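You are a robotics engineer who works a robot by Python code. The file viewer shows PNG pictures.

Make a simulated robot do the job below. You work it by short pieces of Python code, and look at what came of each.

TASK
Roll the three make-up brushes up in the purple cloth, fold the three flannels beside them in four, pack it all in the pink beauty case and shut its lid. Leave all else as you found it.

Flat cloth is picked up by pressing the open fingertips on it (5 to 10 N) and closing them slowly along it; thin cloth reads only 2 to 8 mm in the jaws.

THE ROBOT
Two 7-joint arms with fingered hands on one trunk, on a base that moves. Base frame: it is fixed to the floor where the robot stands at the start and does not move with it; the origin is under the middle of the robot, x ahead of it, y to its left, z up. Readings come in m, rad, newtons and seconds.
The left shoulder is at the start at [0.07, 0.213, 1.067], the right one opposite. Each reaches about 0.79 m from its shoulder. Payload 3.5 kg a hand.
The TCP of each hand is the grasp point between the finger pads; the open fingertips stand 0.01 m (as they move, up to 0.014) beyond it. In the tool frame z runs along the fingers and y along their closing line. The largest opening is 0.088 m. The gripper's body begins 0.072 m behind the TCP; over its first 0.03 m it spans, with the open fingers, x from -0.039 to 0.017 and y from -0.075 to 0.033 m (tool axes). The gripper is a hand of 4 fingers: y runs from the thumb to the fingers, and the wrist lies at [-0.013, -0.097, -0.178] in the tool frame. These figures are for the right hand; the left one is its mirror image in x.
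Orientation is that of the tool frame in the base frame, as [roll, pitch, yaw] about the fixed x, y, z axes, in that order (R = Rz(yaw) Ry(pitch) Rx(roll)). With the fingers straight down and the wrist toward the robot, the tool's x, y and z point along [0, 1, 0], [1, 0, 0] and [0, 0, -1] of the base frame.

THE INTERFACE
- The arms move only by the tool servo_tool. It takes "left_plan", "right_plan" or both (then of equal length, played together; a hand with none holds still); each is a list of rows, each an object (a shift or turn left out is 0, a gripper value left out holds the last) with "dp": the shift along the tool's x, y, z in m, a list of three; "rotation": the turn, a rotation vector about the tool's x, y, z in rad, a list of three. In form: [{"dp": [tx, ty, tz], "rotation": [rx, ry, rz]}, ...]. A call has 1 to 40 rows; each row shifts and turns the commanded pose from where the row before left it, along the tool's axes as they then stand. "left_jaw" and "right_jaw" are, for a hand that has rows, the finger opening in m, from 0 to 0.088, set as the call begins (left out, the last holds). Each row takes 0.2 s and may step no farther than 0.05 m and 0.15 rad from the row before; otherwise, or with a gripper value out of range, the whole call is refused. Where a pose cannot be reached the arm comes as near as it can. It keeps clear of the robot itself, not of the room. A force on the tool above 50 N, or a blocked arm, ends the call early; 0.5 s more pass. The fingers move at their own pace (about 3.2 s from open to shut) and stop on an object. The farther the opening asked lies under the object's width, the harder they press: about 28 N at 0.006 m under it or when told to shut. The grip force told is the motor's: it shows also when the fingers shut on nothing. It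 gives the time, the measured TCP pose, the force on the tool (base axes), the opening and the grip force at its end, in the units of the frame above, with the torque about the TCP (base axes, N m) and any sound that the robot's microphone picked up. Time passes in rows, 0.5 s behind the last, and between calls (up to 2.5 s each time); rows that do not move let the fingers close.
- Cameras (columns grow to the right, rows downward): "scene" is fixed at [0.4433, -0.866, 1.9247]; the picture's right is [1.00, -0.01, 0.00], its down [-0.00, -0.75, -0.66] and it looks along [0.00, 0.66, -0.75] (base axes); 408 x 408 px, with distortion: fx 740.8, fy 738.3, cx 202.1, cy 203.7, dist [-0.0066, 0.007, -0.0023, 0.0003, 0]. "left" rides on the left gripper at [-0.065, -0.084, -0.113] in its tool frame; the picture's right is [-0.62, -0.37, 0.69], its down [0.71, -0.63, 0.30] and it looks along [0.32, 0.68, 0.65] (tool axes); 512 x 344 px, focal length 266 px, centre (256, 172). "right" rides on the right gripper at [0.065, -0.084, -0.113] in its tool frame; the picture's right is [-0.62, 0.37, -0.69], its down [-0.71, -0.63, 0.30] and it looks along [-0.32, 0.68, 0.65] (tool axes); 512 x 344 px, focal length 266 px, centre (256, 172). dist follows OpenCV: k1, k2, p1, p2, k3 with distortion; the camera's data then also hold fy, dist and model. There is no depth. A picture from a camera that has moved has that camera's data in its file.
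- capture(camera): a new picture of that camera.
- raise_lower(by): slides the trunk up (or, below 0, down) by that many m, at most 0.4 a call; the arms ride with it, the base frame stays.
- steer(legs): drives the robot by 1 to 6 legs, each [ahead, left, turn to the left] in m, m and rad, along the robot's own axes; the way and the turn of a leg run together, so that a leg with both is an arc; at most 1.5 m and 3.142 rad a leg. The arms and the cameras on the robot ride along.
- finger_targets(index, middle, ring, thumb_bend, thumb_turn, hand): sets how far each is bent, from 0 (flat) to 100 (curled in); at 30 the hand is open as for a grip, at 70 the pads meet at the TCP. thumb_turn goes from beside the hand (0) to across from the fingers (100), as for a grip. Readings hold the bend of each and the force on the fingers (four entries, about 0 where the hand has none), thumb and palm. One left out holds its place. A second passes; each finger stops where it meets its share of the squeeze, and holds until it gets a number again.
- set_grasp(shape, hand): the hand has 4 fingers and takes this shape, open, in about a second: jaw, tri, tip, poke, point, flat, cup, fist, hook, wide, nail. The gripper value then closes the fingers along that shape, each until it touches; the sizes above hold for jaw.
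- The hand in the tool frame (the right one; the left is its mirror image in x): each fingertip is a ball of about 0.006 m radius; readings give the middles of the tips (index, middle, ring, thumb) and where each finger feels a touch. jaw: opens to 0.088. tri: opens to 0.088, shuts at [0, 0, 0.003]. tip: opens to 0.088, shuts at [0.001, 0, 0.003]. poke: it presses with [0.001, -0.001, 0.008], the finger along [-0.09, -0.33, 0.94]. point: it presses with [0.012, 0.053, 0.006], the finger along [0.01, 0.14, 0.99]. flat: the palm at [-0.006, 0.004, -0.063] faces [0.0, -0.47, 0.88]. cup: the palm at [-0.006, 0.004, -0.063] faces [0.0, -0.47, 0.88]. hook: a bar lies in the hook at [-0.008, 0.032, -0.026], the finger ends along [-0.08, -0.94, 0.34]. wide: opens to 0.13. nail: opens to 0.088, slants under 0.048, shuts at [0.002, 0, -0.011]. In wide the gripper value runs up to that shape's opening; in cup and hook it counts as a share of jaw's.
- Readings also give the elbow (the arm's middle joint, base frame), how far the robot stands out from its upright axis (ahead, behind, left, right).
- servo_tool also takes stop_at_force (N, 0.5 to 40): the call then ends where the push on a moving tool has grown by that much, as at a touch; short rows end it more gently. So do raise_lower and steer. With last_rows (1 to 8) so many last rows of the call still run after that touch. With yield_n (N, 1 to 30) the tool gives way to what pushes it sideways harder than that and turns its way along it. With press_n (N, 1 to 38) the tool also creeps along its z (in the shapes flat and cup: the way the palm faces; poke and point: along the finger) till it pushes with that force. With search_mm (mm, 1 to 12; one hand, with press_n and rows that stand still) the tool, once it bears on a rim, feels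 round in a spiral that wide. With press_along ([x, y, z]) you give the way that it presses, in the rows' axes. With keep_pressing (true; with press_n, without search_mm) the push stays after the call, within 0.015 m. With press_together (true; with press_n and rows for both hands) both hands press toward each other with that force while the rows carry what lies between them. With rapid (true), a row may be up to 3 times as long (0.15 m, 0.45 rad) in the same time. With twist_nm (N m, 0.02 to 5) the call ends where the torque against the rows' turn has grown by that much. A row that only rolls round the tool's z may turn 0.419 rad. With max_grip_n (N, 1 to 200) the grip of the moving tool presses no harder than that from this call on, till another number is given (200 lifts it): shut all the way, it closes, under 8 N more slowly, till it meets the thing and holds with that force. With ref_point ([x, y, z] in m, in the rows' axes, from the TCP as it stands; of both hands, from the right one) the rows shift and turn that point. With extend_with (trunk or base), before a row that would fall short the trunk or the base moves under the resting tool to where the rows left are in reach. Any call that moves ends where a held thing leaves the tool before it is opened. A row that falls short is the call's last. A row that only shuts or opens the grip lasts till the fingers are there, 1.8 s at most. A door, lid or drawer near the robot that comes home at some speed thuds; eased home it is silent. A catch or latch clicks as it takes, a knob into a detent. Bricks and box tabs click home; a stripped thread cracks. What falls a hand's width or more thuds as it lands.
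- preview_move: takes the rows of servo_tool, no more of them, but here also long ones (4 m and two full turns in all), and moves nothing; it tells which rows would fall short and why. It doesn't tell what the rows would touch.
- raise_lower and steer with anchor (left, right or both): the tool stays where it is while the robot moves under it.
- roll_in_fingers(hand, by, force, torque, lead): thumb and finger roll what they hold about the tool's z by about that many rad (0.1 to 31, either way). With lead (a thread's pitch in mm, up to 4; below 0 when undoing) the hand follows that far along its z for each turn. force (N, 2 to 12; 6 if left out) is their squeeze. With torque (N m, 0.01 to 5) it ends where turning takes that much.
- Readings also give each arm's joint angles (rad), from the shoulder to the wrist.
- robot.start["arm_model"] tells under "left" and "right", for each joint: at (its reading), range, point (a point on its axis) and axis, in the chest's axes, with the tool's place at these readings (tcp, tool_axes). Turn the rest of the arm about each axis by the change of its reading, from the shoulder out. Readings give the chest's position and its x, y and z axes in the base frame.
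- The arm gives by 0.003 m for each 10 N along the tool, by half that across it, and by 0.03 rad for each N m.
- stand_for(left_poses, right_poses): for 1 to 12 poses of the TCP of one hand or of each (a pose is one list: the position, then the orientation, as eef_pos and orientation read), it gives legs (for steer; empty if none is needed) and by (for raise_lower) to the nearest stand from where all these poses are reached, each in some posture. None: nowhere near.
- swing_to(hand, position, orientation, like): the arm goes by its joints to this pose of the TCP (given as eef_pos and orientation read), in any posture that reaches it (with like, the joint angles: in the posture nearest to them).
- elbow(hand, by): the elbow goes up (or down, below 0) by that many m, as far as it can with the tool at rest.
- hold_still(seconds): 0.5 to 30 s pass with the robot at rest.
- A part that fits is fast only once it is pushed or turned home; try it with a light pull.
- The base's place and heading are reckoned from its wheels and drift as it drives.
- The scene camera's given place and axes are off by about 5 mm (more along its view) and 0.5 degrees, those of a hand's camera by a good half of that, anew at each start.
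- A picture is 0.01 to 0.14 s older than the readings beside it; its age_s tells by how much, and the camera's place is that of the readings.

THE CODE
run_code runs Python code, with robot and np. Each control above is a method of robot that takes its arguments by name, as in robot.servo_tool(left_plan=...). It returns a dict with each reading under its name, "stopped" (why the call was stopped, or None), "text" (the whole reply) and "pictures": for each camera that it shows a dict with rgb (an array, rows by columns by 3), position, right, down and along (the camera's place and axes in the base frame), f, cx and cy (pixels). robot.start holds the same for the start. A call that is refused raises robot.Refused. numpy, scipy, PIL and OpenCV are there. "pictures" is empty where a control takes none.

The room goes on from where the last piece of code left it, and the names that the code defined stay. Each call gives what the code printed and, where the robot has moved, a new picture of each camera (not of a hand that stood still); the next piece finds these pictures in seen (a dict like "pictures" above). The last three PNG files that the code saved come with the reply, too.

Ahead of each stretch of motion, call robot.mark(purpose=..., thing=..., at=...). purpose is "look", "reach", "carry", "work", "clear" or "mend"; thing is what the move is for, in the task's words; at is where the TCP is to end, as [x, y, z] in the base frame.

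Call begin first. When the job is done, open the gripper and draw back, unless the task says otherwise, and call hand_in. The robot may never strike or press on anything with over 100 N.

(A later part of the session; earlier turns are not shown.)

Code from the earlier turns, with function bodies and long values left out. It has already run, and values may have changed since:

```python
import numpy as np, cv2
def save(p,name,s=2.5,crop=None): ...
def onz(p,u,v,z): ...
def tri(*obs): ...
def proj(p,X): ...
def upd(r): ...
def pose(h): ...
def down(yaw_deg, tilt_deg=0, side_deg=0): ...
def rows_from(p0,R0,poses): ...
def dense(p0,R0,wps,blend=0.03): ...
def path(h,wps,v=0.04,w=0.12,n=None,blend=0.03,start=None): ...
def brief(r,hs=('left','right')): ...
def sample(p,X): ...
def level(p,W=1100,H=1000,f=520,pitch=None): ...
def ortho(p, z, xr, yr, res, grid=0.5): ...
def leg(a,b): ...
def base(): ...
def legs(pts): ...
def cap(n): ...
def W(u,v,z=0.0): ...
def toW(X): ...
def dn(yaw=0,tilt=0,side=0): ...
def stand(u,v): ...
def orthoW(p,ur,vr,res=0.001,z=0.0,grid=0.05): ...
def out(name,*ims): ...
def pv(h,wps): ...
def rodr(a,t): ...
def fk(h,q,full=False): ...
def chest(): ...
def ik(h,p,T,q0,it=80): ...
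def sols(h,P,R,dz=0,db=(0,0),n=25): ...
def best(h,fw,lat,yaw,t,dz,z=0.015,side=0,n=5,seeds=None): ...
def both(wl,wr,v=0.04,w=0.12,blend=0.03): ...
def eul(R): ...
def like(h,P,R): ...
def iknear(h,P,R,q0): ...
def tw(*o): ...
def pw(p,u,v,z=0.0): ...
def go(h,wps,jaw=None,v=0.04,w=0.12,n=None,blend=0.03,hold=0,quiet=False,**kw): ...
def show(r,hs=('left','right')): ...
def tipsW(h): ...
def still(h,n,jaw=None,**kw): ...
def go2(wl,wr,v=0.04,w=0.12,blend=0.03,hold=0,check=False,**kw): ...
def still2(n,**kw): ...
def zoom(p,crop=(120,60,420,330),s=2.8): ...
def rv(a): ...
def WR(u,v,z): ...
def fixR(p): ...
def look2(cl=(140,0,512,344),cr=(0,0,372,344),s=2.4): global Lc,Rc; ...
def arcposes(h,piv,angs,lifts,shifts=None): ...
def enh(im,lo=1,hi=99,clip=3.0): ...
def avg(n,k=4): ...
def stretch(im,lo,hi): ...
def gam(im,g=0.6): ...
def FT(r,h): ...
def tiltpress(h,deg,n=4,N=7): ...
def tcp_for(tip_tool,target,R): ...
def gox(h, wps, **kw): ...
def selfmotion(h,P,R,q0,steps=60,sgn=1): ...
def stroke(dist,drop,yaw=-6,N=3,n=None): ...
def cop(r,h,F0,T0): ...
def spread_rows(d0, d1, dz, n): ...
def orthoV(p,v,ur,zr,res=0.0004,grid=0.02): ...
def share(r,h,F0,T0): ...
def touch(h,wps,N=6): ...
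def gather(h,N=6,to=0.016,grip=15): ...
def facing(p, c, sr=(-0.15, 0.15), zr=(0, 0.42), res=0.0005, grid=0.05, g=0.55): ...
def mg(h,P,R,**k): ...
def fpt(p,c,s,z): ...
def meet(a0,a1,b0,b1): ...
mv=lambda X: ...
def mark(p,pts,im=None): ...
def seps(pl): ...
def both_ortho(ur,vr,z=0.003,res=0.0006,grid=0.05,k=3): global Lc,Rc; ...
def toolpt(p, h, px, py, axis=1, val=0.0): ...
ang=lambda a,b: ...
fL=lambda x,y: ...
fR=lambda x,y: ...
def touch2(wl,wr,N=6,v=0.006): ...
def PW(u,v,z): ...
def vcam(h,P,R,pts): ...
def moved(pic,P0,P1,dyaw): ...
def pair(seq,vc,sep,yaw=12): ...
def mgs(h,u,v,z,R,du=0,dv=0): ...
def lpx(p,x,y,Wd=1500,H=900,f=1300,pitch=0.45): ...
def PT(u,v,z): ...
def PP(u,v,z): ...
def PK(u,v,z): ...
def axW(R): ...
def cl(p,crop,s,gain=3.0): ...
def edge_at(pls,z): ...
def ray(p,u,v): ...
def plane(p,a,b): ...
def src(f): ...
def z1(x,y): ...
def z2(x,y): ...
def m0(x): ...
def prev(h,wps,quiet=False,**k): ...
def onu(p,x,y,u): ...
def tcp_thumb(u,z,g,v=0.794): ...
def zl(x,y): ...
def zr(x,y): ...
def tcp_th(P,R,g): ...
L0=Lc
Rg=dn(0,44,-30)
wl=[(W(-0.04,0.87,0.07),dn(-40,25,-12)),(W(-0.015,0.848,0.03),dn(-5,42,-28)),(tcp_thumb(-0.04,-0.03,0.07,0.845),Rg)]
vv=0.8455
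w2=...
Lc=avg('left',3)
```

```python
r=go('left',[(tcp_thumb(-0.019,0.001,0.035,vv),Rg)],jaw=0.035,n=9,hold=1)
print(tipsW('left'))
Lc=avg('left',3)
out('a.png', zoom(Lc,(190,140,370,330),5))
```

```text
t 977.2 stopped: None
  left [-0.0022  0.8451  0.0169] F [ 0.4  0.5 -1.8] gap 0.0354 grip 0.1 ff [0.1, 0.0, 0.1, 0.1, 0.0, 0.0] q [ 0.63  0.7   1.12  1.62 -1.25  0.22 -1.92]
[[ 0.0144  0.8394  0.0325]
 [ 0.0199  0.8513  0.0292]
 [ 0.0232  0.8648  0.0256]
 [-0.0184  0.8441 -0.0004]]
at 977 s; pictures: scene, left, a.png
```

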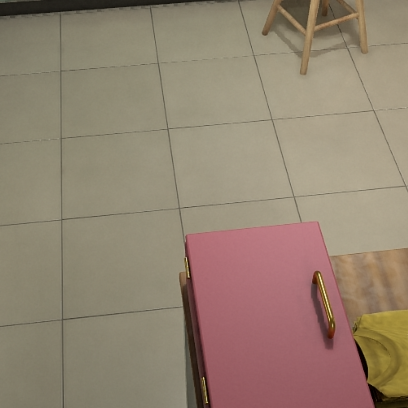

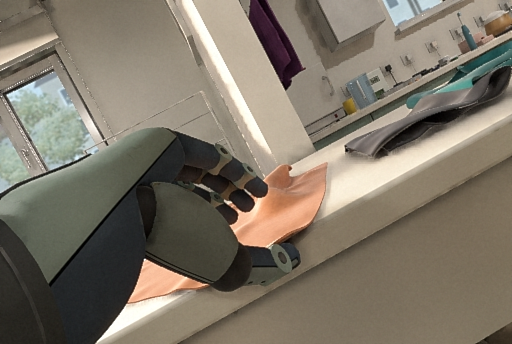

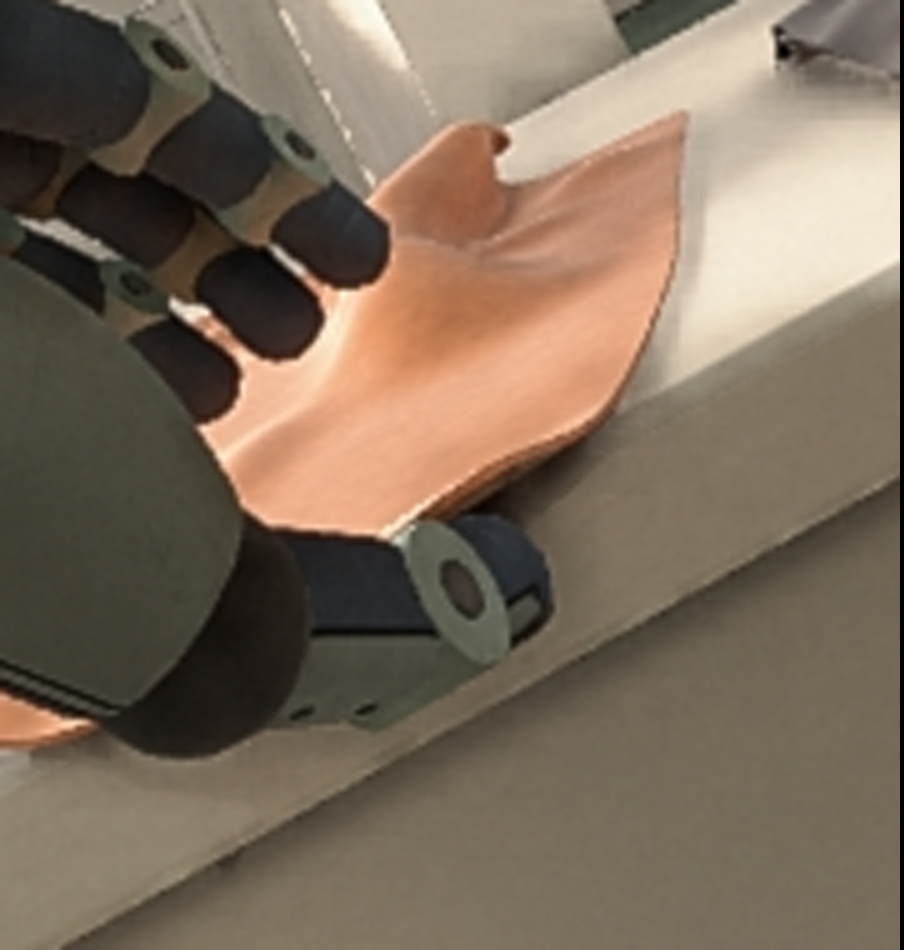

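```python
r=go('left',[(tcp_thumb(-0.017,0.007,0.0,vv),Rg)],jaw=0,n=7,hold=4,max_grip_n=12)
L1=avg('left',2)
robot.mark(purpose='carry',thing='orange flannel',at=[float(x) for x in W(0.18,0.92,0.42)])
r=gox('left',[(W(-0.005,0.847,0.04),dn(0,44,-28)),(W(0.03,0.855,0.11),dn(0,46,-22))],v=0.012,hold=1)
Lc=avg('left',3)
out('a.png', zoom(L1,(190,140,370,330),4.4), zoom(Lc,(190,140,370,330),4.4))
```

```text
t 979.7 stopped: None
  left [-0.0126  0.845   0.0107] F [ 0.3  0.7 -1.8] gap 0.0 grip 12.1 ff [0.0, 0.1, 0.1, 0.0, 0.1, 0.0] q [ 0.61  0.69  1.1   1.62 -1.28  0.21 -1.93]
t 982.4 stopped: None
  left [0.0298 0.8557 0.1104] F [ 0.2  0.5 -1.7] gap 0.0 grip 12.1 ff [0.1, 0.0, 0.0, 0.0, 0.0, 0.0] q [ 0.8   0.81  1.16  1.99 -1.25  0.46 -2.22]
at 983 s; pictures: scene, left, a.png
```

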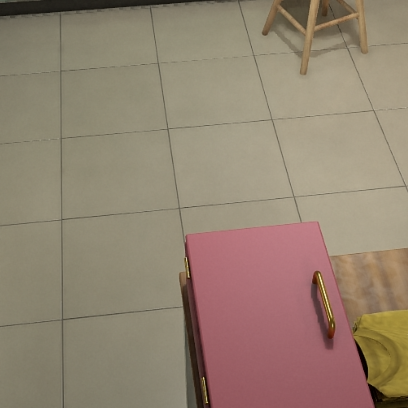

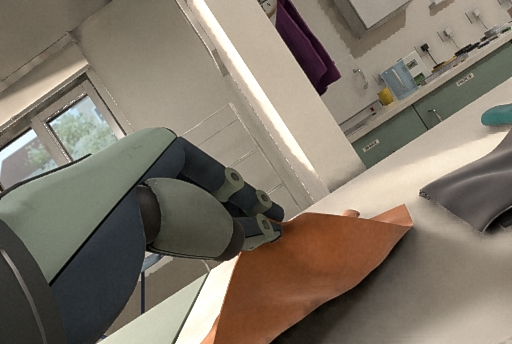

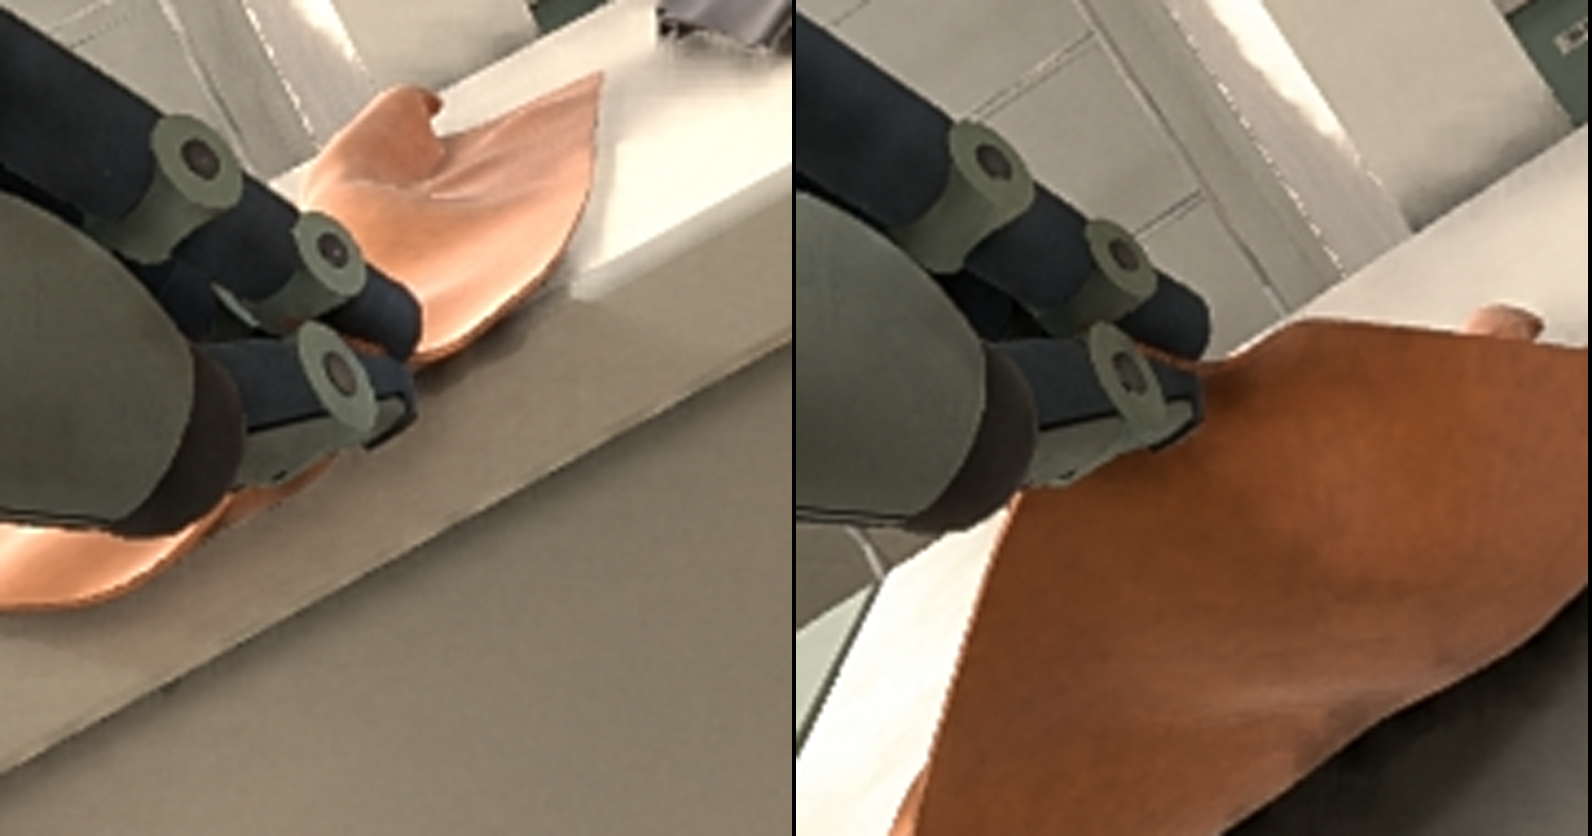

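```python
wl=[(W(0.10,0.865,0.25),dn(-5,52,-10)),(W(0.18,0.86,0.425),dn(-20,58,0))]
wr=[(WR(0.14,0.65,0.22),dn(22,22,36)),(WR(0.115,0.655,0.20),dn(0,20,72))]
r=go2(wl,wr,v=0.022,w=0.1,hold=12,check=True)
Rc=avg('right',3); Lc=avg('left',2)
out('a.png', zoom(Rc,(0,0,372,344),2.4), facing(Rc,(0.18,0.86),(-0.15,0.15),(0.05,0.46),0.0005,0.05,0.8))
```

```text
t 988.6 stopped: None
  left [0.1779 0.8594 0.426 ] F [ 0.1  0.4 -1.9] gap 0.0 grip 12.0 ff [0.1, 0.0, 0.1, 0.0, 0.1, 0.1] q [ 1.61  0.95  1.53  2.01 -0.13  0.7  -1.64]
  right [0.1059 0.6543 0.1924] F [-0.3  1.5  1.4] gap 0.0262 grip 0.1 ff [0.1, 0.0, 0.0, 0.0, 0.0, 0.0] q [ 0.61  0.87  2.14  1.67 -0.   -0.24 -1.07]
right of picture = [ 0.86 -0.52] view [0.52 0.86]
at 989 s; pictures: scene, right, left, a.png
```

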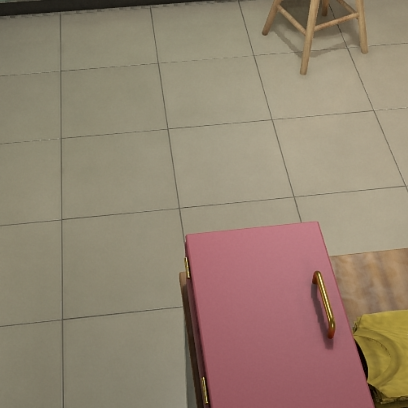

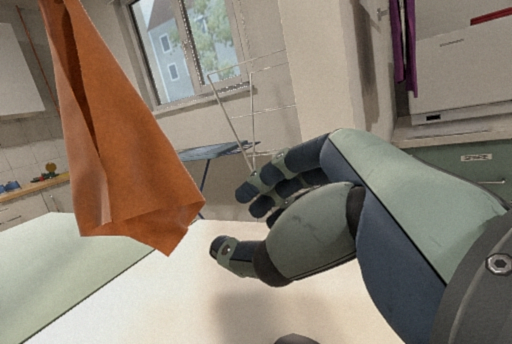

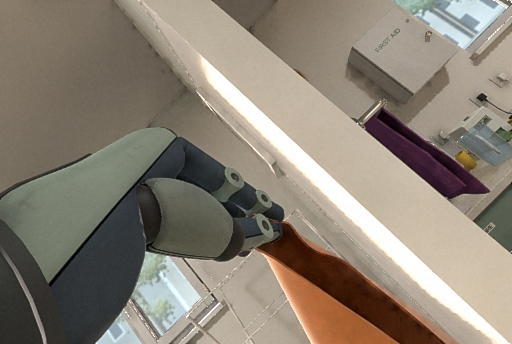

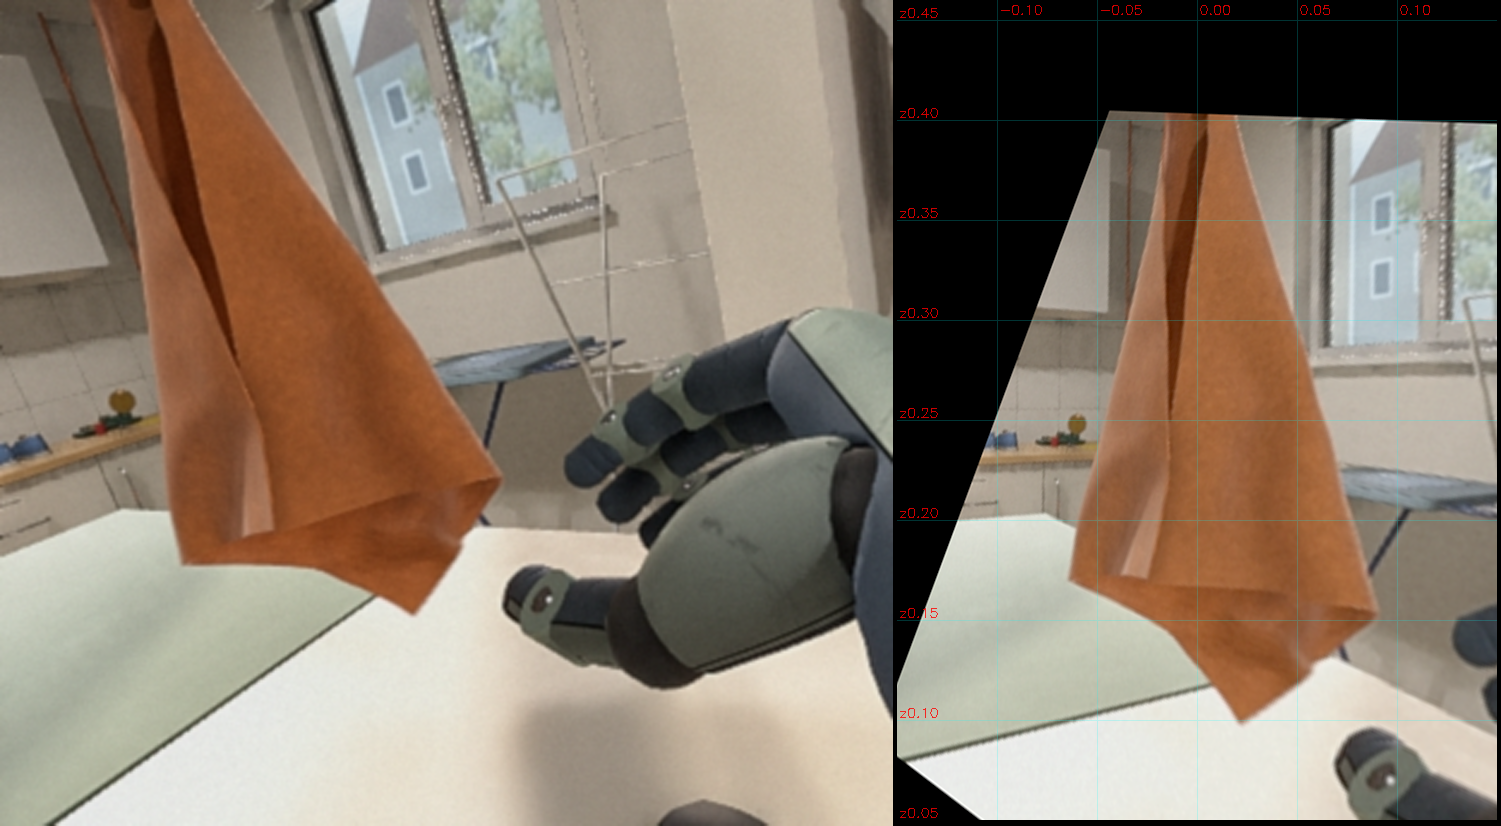

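```python
R1=avg('right',3); P1=pose('left')[0]
r=gox('left',[(W(0.19,0.85,0.425),dn(-55,58))],v=0.02,w=0.06,hold=14)
R2=avg('right',3); P2=pose('left')[0]
out('a.png', zoom(R1,(40,80,240,290),4.4), zoom(R2,(40,80,240,290),4.4))
```

```text
t 994.8 stopped: None
  left [0.1906 0.8505 0.4254] F [ 0.4  0.5 -2. ] gap 0.0 grip 12.5 ff [0.0, 0.0, 0.0, 0.0, 0.0, 0.0] q [ 1.6   0.92  1.55  1.56 -0.1  -0.31 -1.52]
at 995 s; pictures: scene, left, a.png
```

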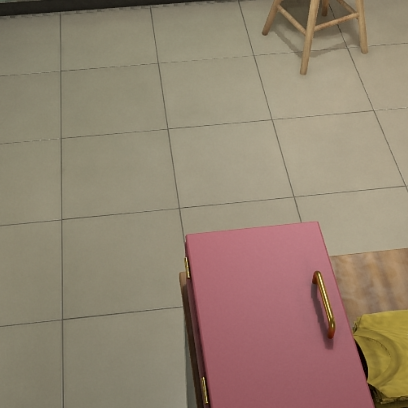

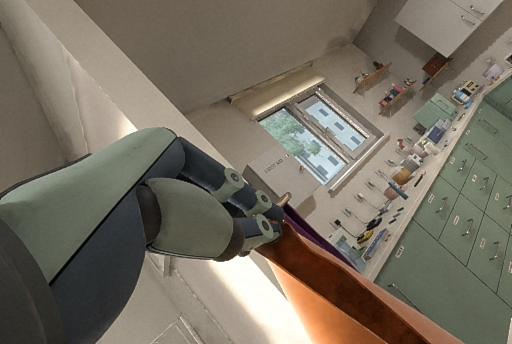

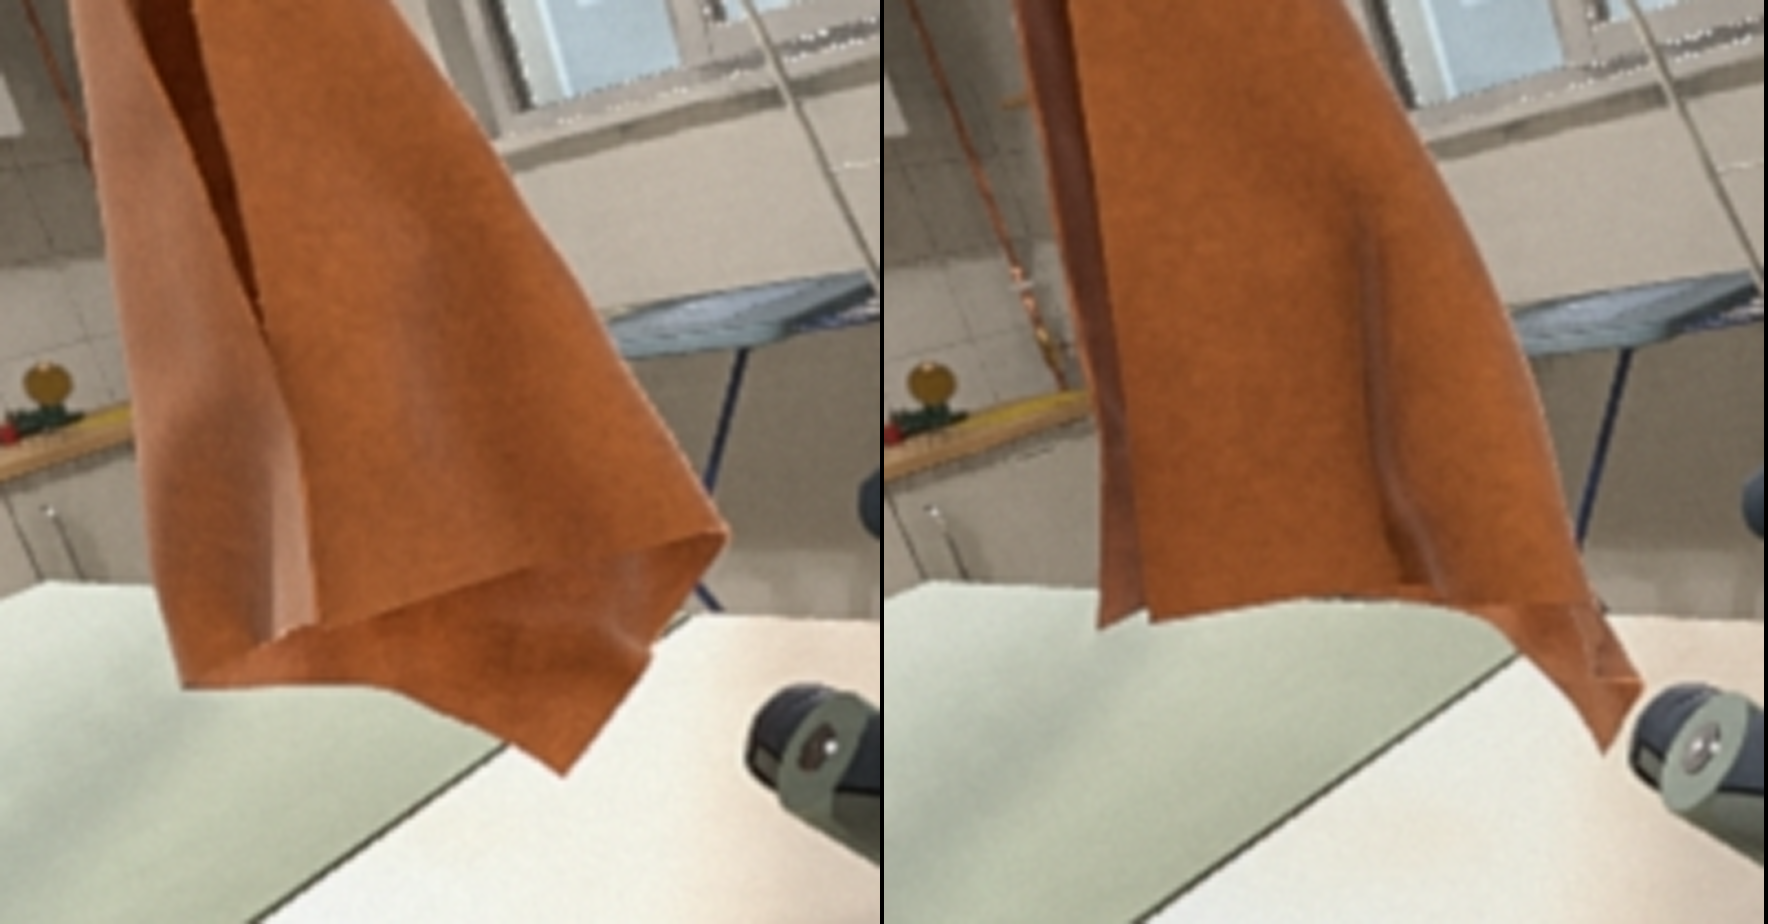

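```python
M=moved(R1,P1,P2,-35)
def a1(x,y): return (M,40+x/4.4,80+y/4.4)
def a2(x,y): return (R2,40+(x-884)/4.4,80+y/4.4)
print('C',tw(a1(305,627),a2(1150,622)))
print('E',tw(a1(318,622),a2(1100,628)))
print('right fold',tw(a1(727,535),a2(1595,603)))
print('D',tw(a1(563,776),a2(1606,753)))
print('kink',tw(a1(652,655),a2(1642,684)))
print('left fold',tw(a1(184,685),a2(1310,598)),tw(a1(184,685),a2(1200,600)))
print(toW(R2['position']))
```

```text
C (array([0.1351, 0.8521, 0.1831]), [0.0004, 0.0004])
E (array([0.1198, 0.8408, 0.1893]), [0.0005, 0.0005])
right fold (array([0.1904, 0.7662, 0.1616]), [0.0006, 0.0006])
D (array([0.2602, 0.8575, 0.0661]), [0.0021, 0.0021])
kink (array([0.2389, 0.8089, 0.1102]), [0.0028, 0.0028])
left fold (array([0.2305, 0.9453, 0.1417]), [0.0038, 0.0038]) (array([0.1766, 0.9096, 0.1646]), [0.001, 0.001])
[0.0032 0.5664 0.2633]
at 995 s; pictures: none, as the robot has not moved
```

```python
Rg=dn(-38,0,72); zt=axW(Rg)[2]; hd=np.array([zt[0],zt[1],0]); hd/=np.linalg.norm(hd)
E=np.array([0.120,0.841,0.189])
g=E+0.017*hd+np.array([0,0,0.014]); pre=g-0.055*zt
print(g,pre)
prev('right',[(WR(0.075,0.72,0.215),dn(-22,8,72)),(WR(*pre),Rg),(WR(*g),Rg)],v=0.02)
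robot.mark(purpose='reach',thing='orange flannel',at=[float(x) for x in WR(*g)])
r=go('right',[(WR(0.085,0.72,0.215),dn(-22,8,72)),(WR(*pre),Rg)],jaw=0.03,v=0.022,hold=2)
R3=avg('right',3)
print(proj(R3,W(*E)))
out('a.png', zoom(R3,(60,40,400,344),3))
```

```text
[0.1305 0.8544 0.203 ] [0.0981 0.8131 0.2201]
13 every row is in reach
t 998.2 stopped: None
  right [0.0892 0.8128 0.2123] F [-0.   1.5  1. ] gap 0.0311 grip 0.1 ff [0.1, 0.0, 0.1, 0.1, 0.0, 0.0] q [ 0.48  0.15  1.98  1.87 -0.96  0.85 -1.74]
[218.9815 250.262 ]
at 998 s; pictures: scene, right, a.png
```

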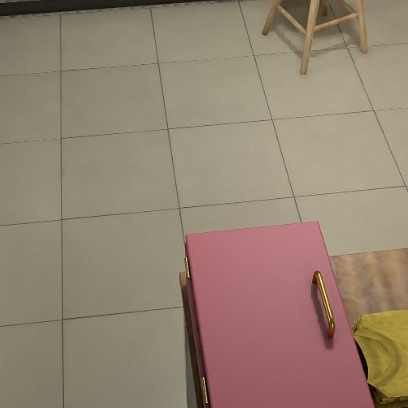

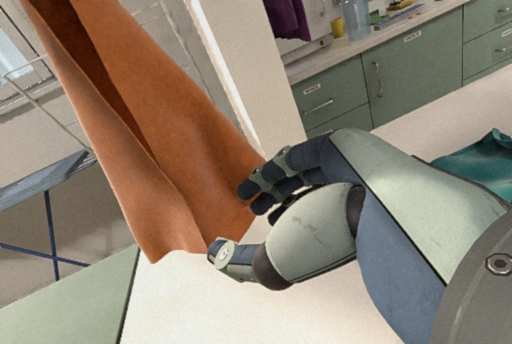

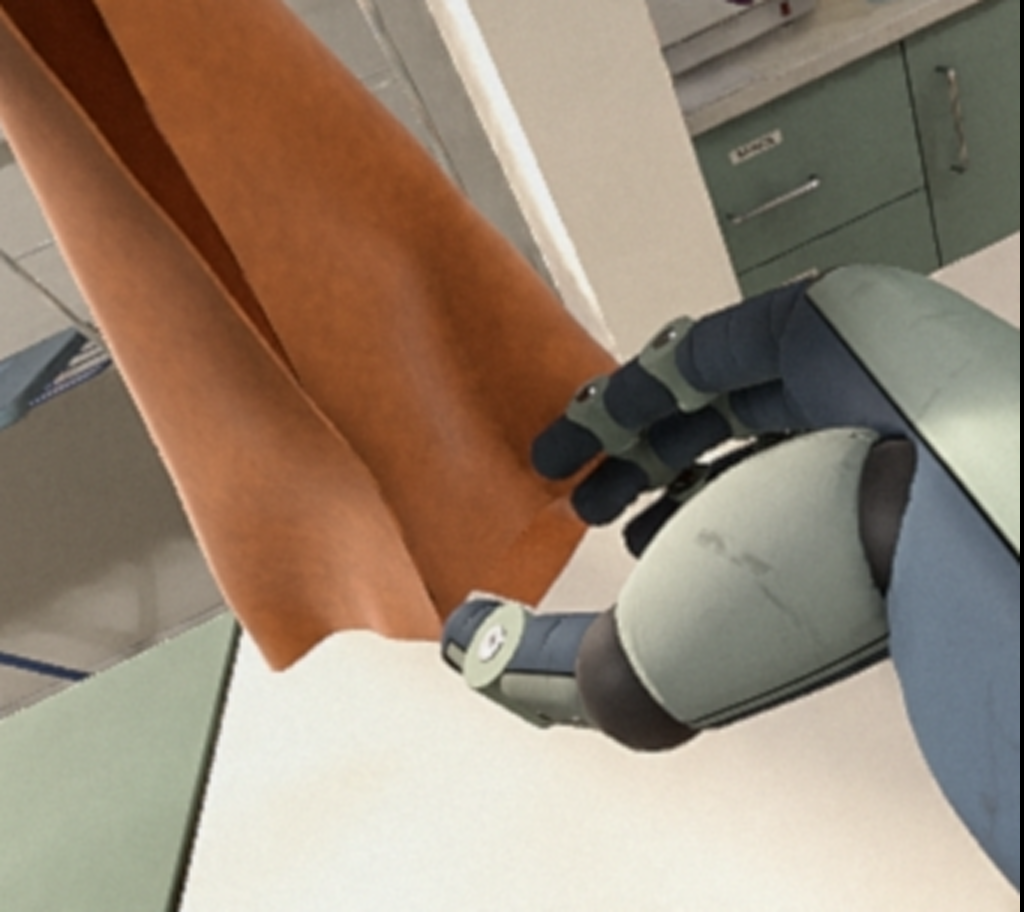

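```python
E2=tw((R2,89.1,222.7),(R3,210,254)); print(E2)
E=E2[0]
g=E+0.018*hd+np.array([0,0,0.014]); print(g)
if np.linalg.norm(E-np.array([0.12,0.841,0.189]))<0.02:
    r=go('right',[(WR(*(g-0.025*zt)),Rg),(WR(*g),Rg)],v=0.009,blend=0.01,hold=2)
R4=avg('right',3)
out('a.png', zoom(R4,(120,100,360,330),4))
```

```text
(array([0.1229, 0.8487, 0.1875]), [0.0004, 0.0004])
[0.1341 0.8628 0.2015]
t 1000.5 stopped: None
  right [0.1251 0.8633 0.1944] F [-0.1  1.3  1.2] gap 0.0311 grip 0.1 ff [0.1, 0.0, 0.0, 0.1, 0.1, 0.0] q [ 0.54 -0.01  1.99  1.57 -0.83  0.77 -1.6 ]
at 1001 s; pictures: scene, right, a.png
```

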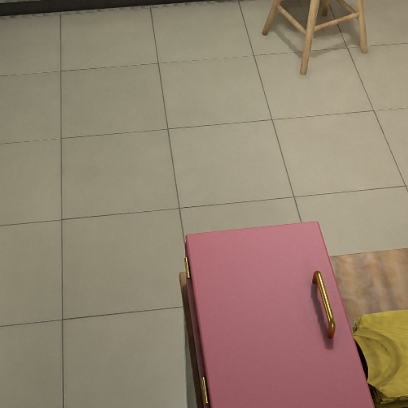

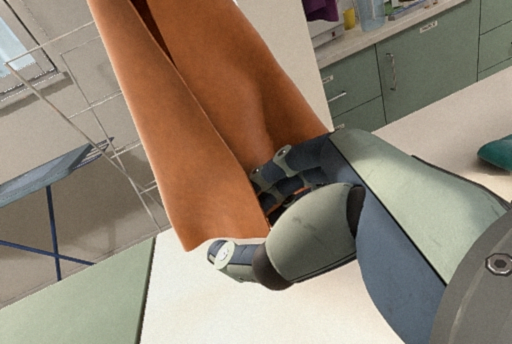

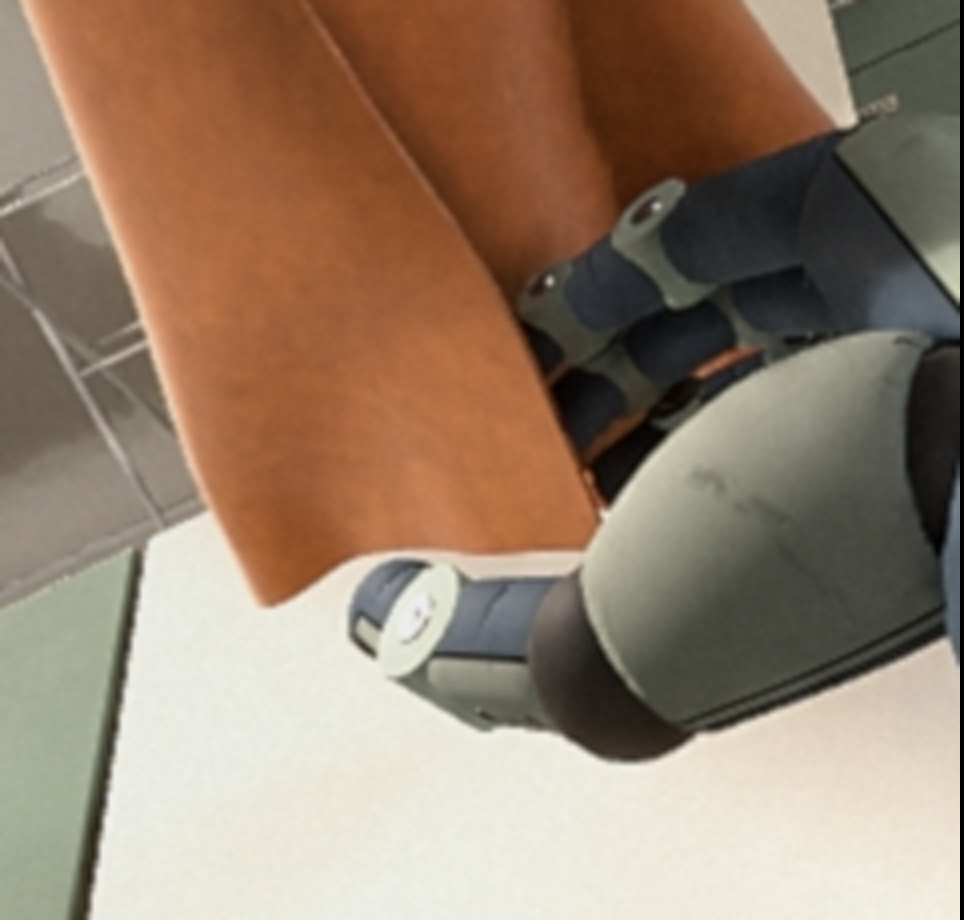

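```python
r=go('right',[(WR(g[0],g[1],g[2]+0.003),Rg)],jaw=0,n=2,hold=6,max_grip_n=13)
R5=avg('right',3)
out('a.png', zoom(R5,(120,100,360,330),4))
```

```text
t 1002.7 stopped: None
  right [0.125  0.8627 0.1965] F [-0.   1.2  1.5] gap 0.0 grip 13.0 ff [0.0, 0.0, 0.0, 0.1, 0.0, 0.0] q [ 0.55 -0.    2.    1.57 -0.83  0.77 -1.6 ]
at 1003 s; pictures: scene, right, a.png
```

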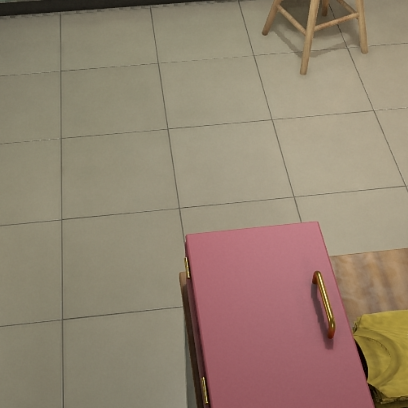

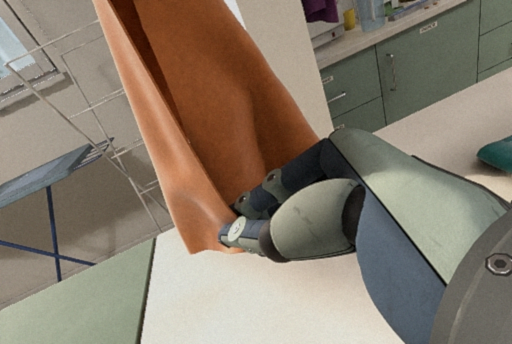

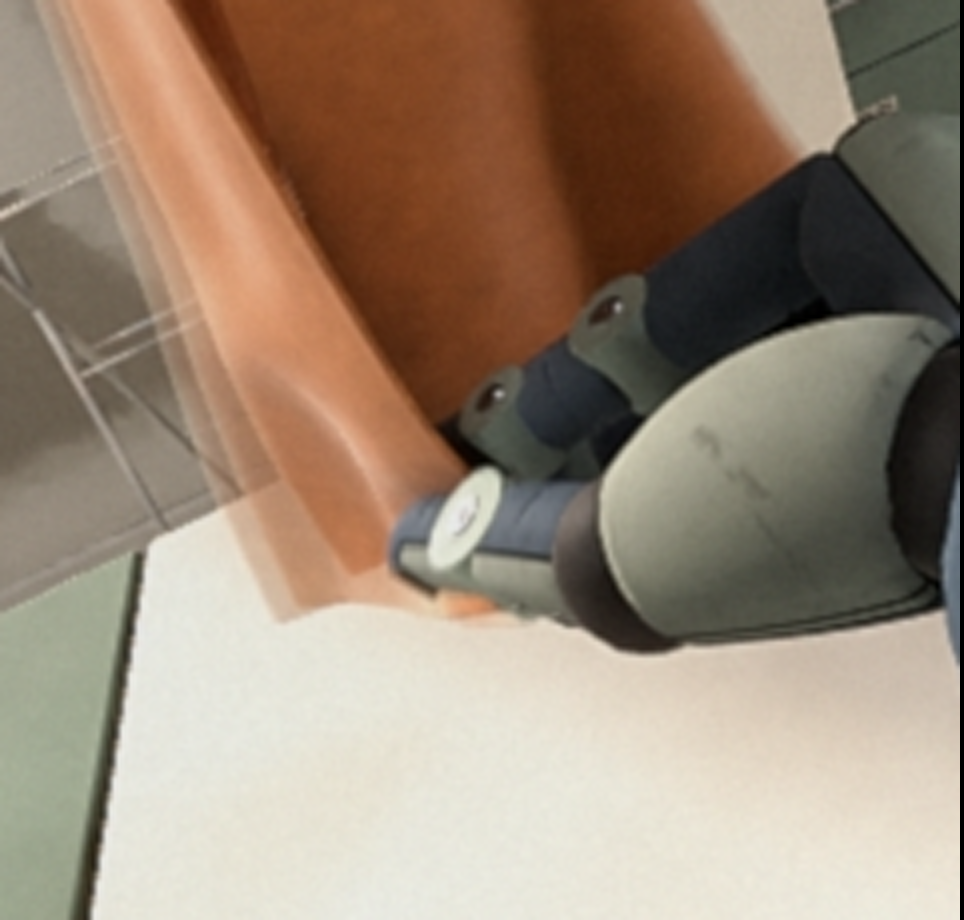

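```python
vc=0.785; s=0.205
wl=[(W(0.205,0.87,0.40),dn(-35,55)),(W(0.23,vc+s/2,0.335),dn(-12,52))]
wr=[(WR(0.165,0.745,0.24),dn(-10,27,38)),(WR(0.23,vc-s/2,0.335),dn(12,52))]
robot.mark(purpose='work',thing='orange flannel',at=[float(x) for x in wl[-1][0]])
r=go2(wl,wr,v=0.02,w=0.1,hold=8,check=True)
Lc=avg('left',2); Rc=avg('right',2)
out('a.png', zoom(Lc,(0,0,512,344),1.9), zoom(Rc,(0,0,512,344),1.9))
```

```text
t 1008.6 stopped: None
  left [0.2303 0.8867 0.3353] F [ 0.1  0.1 -1.6] gap 0.0 grip 11.8 ff [0.0, 0.1, 0.0, 0.0, 0.0, 0.0] q [ 1.47  0.85  1.47  1.79 -0.23  0.73 -1.7 ]
  right [0.2214 0.6819 0.3278] F [0.4 1.1 0.1] gap 0.0 grip 13.5 ff [0.1, 0.1, 0.1, 0.0, 0.1, 0.1] q [ 1.06  0.58  1.95  1.77 -0.29  0.84 -2.16]
at 1009 s; pictures: scene, right, left, a.png
```

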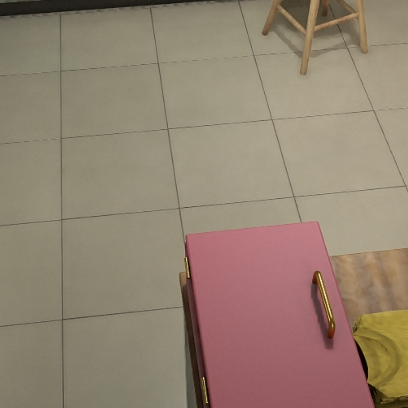

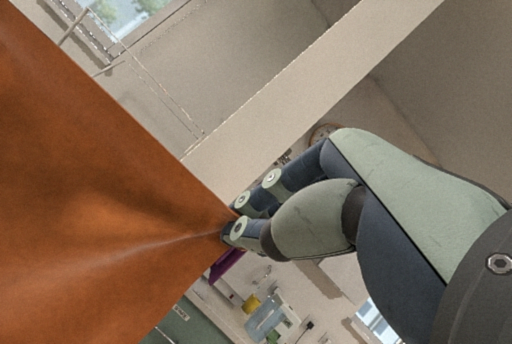

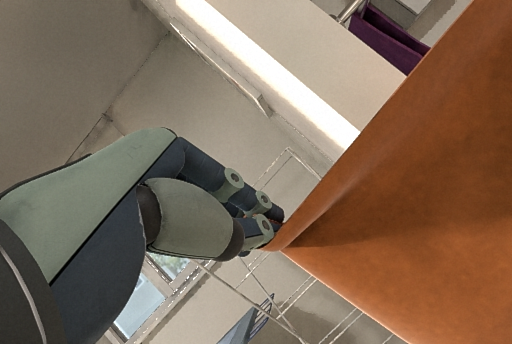

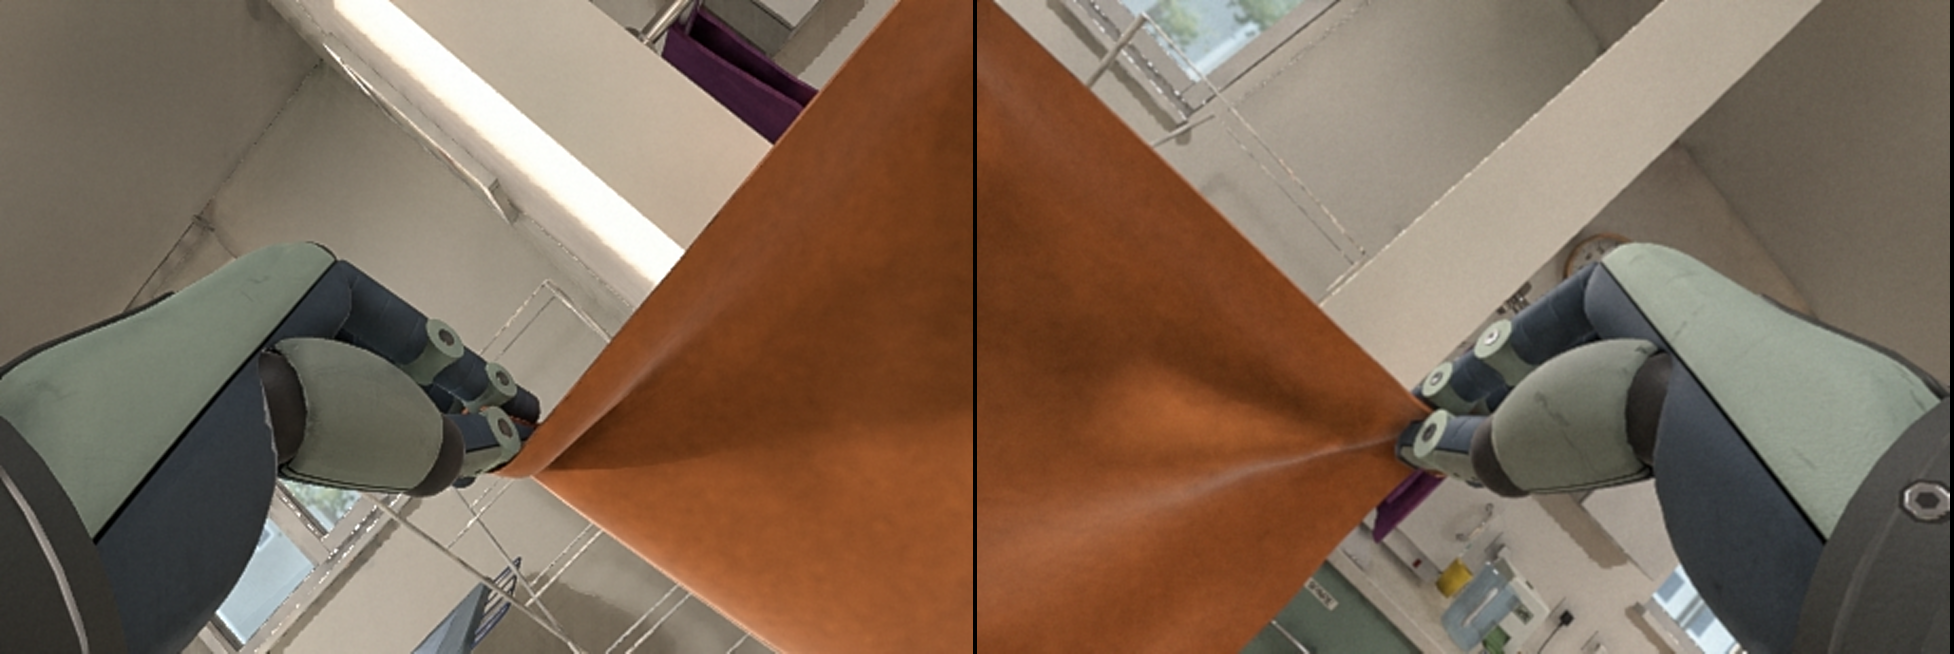

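```python
robot.mark(purpose='carry',thing='orange flannel',at=[float(x) for x in W(0.23,0.99,0.335)])
r=robot.steer(legs=legs([stand(-0.44,0.85)])); upd(r); show(r); print(toW(np.r_[base()[:2],0]))
robot.mark(purpose='mend',thing='orange flannel',at=[float(x) for x in W(0.17,0.81,0.225)])
wl=[(W(0.195,0.91,0.255),dn(-10,27,-38)),(W(0.175,0.815,0.228),dn(-5,0,-72))]
wr=[(WR(0.205,0.77,0.39),dn(20,55)),(WR(0.19,0.76,0.425),dn(30,58))]
r=go2(wl,wr,v=0.02,w=0.1,hold=4,check=True)
Lc=avg('left',2)
out('a.png', zoom(Lc,(100,0,512,344),2.4))
```

```text
t 1011.2 stopped: None
  left [0.2303 0.9955 0.3352] F [ 0.1  0.4 -1.7] gap 0.0 grip 11.5 ff [0.1, 0.0, 0.1, 0.0, 0.1, 0.0] q [ 1.47  0.85  1.47  1.79 -0.23  0.73 -1.7 ]
  right [0.2218 0.7903 0.3277] F [0.4 1.1 0.4] gap 0.0 grip 13.0 ff [0.0, 0.0, 0.1, 0.0, 0.0, 0.1] q [ 1.06  0.58  1.95  1.77 -0.29  0.85 -2.16]
[-0.4429  0.8508 -0.843 ]
t 1016.5 stopped: None
  left [0.1751 0.8135 0.2277] F [ 1.   0.5 -1.6] gap 0.0 grip 12.3 ff [0.0, 0.0, 0.0, 0.0, 0.1, 0.0] q [ 1.19  0.53  1.7   1.36  0.16 -0.11 -0.55]
  right [0.1814 0.7596 0.4173] F [-0.2  1.6  0.7] gap 0.0 grip 13.0 ff [0.0, 0.0, 0.1, 0.0, 0.0, 0.0] q [ 1.13  0.86  2.16  1.93  0.13  0.47 -1.82]
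at 1017 s; pictures: scene, right, left, a.png
```

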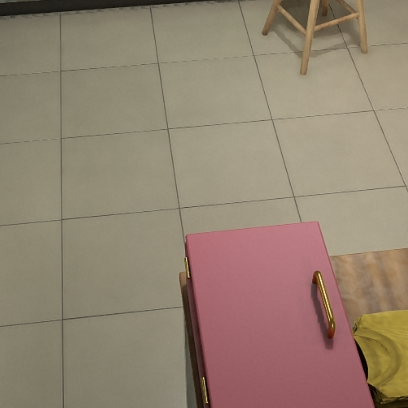

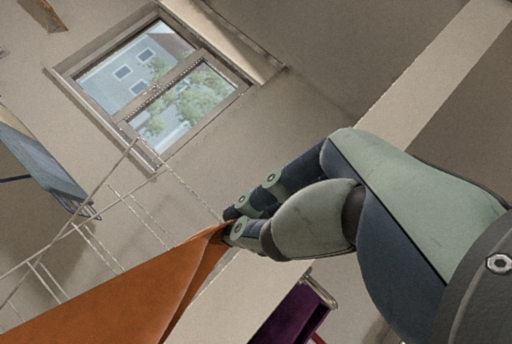

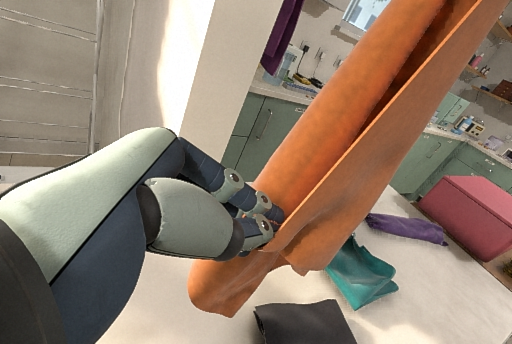

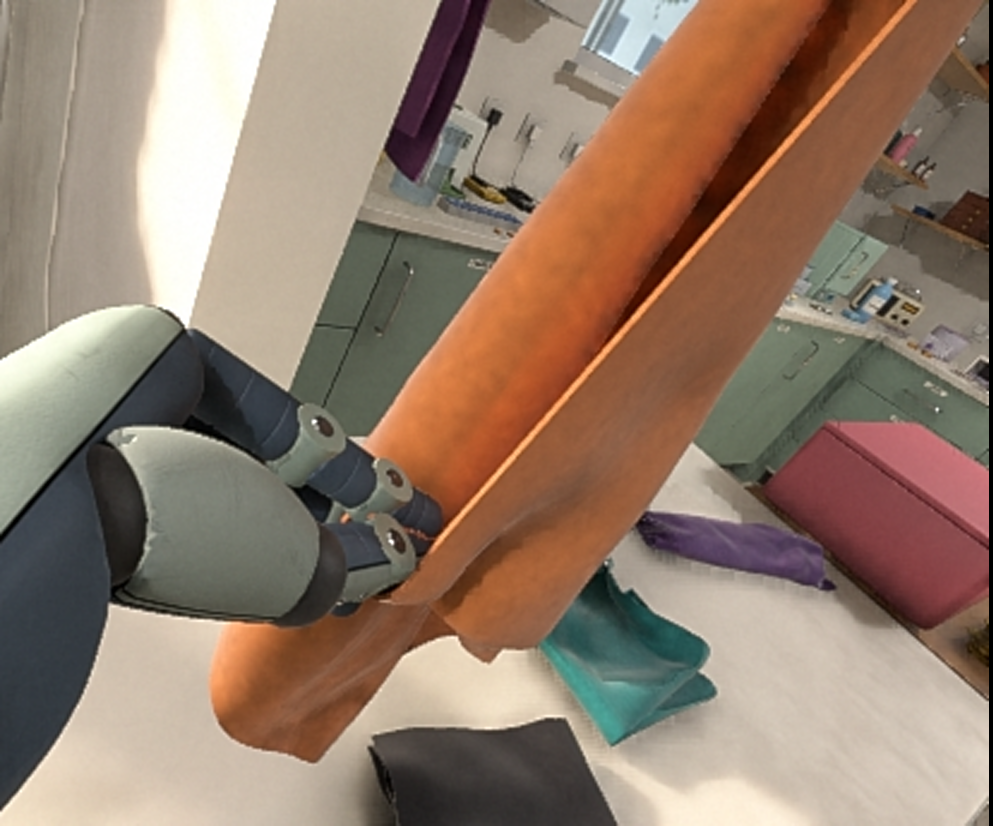

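```python
RgL=dn(-5,0,-72)
r=still('left',3,jaw=0.032)
r=go('left',[(W(0.178,0.865,0.222),RgL)],v=0.01,hold=12)
L1=avg('left',3)
out('a.png', zoom(L1,(130,40,470,344),3))
```

```text
t 1018.1 stopped: None
  left [0.175  0.8134 0.2276] F [ 0.7  0.6 -2. ] gap 0.0321 grip 0.0 ff [0.0, 0.0, 0.0, 0.0, 0.1, 0.0] q [ 1.19  0.53  1.7   1.36  0.16 -0.11 -0.54]
t 1022.1 stopped: None
  left [0.1785 0.8651 0.2225] F [ 0.9  0.5 -2. ] gap 0.0321 grip 0.0 ff [0.0, 0.0, 0.1, 0.1, 0.1, 0.0] q [ 1.17  0.63  1.73  1.34  0.18 -0.23 -0.57]
at 1022 s; pictures: scene, left, a.png
```

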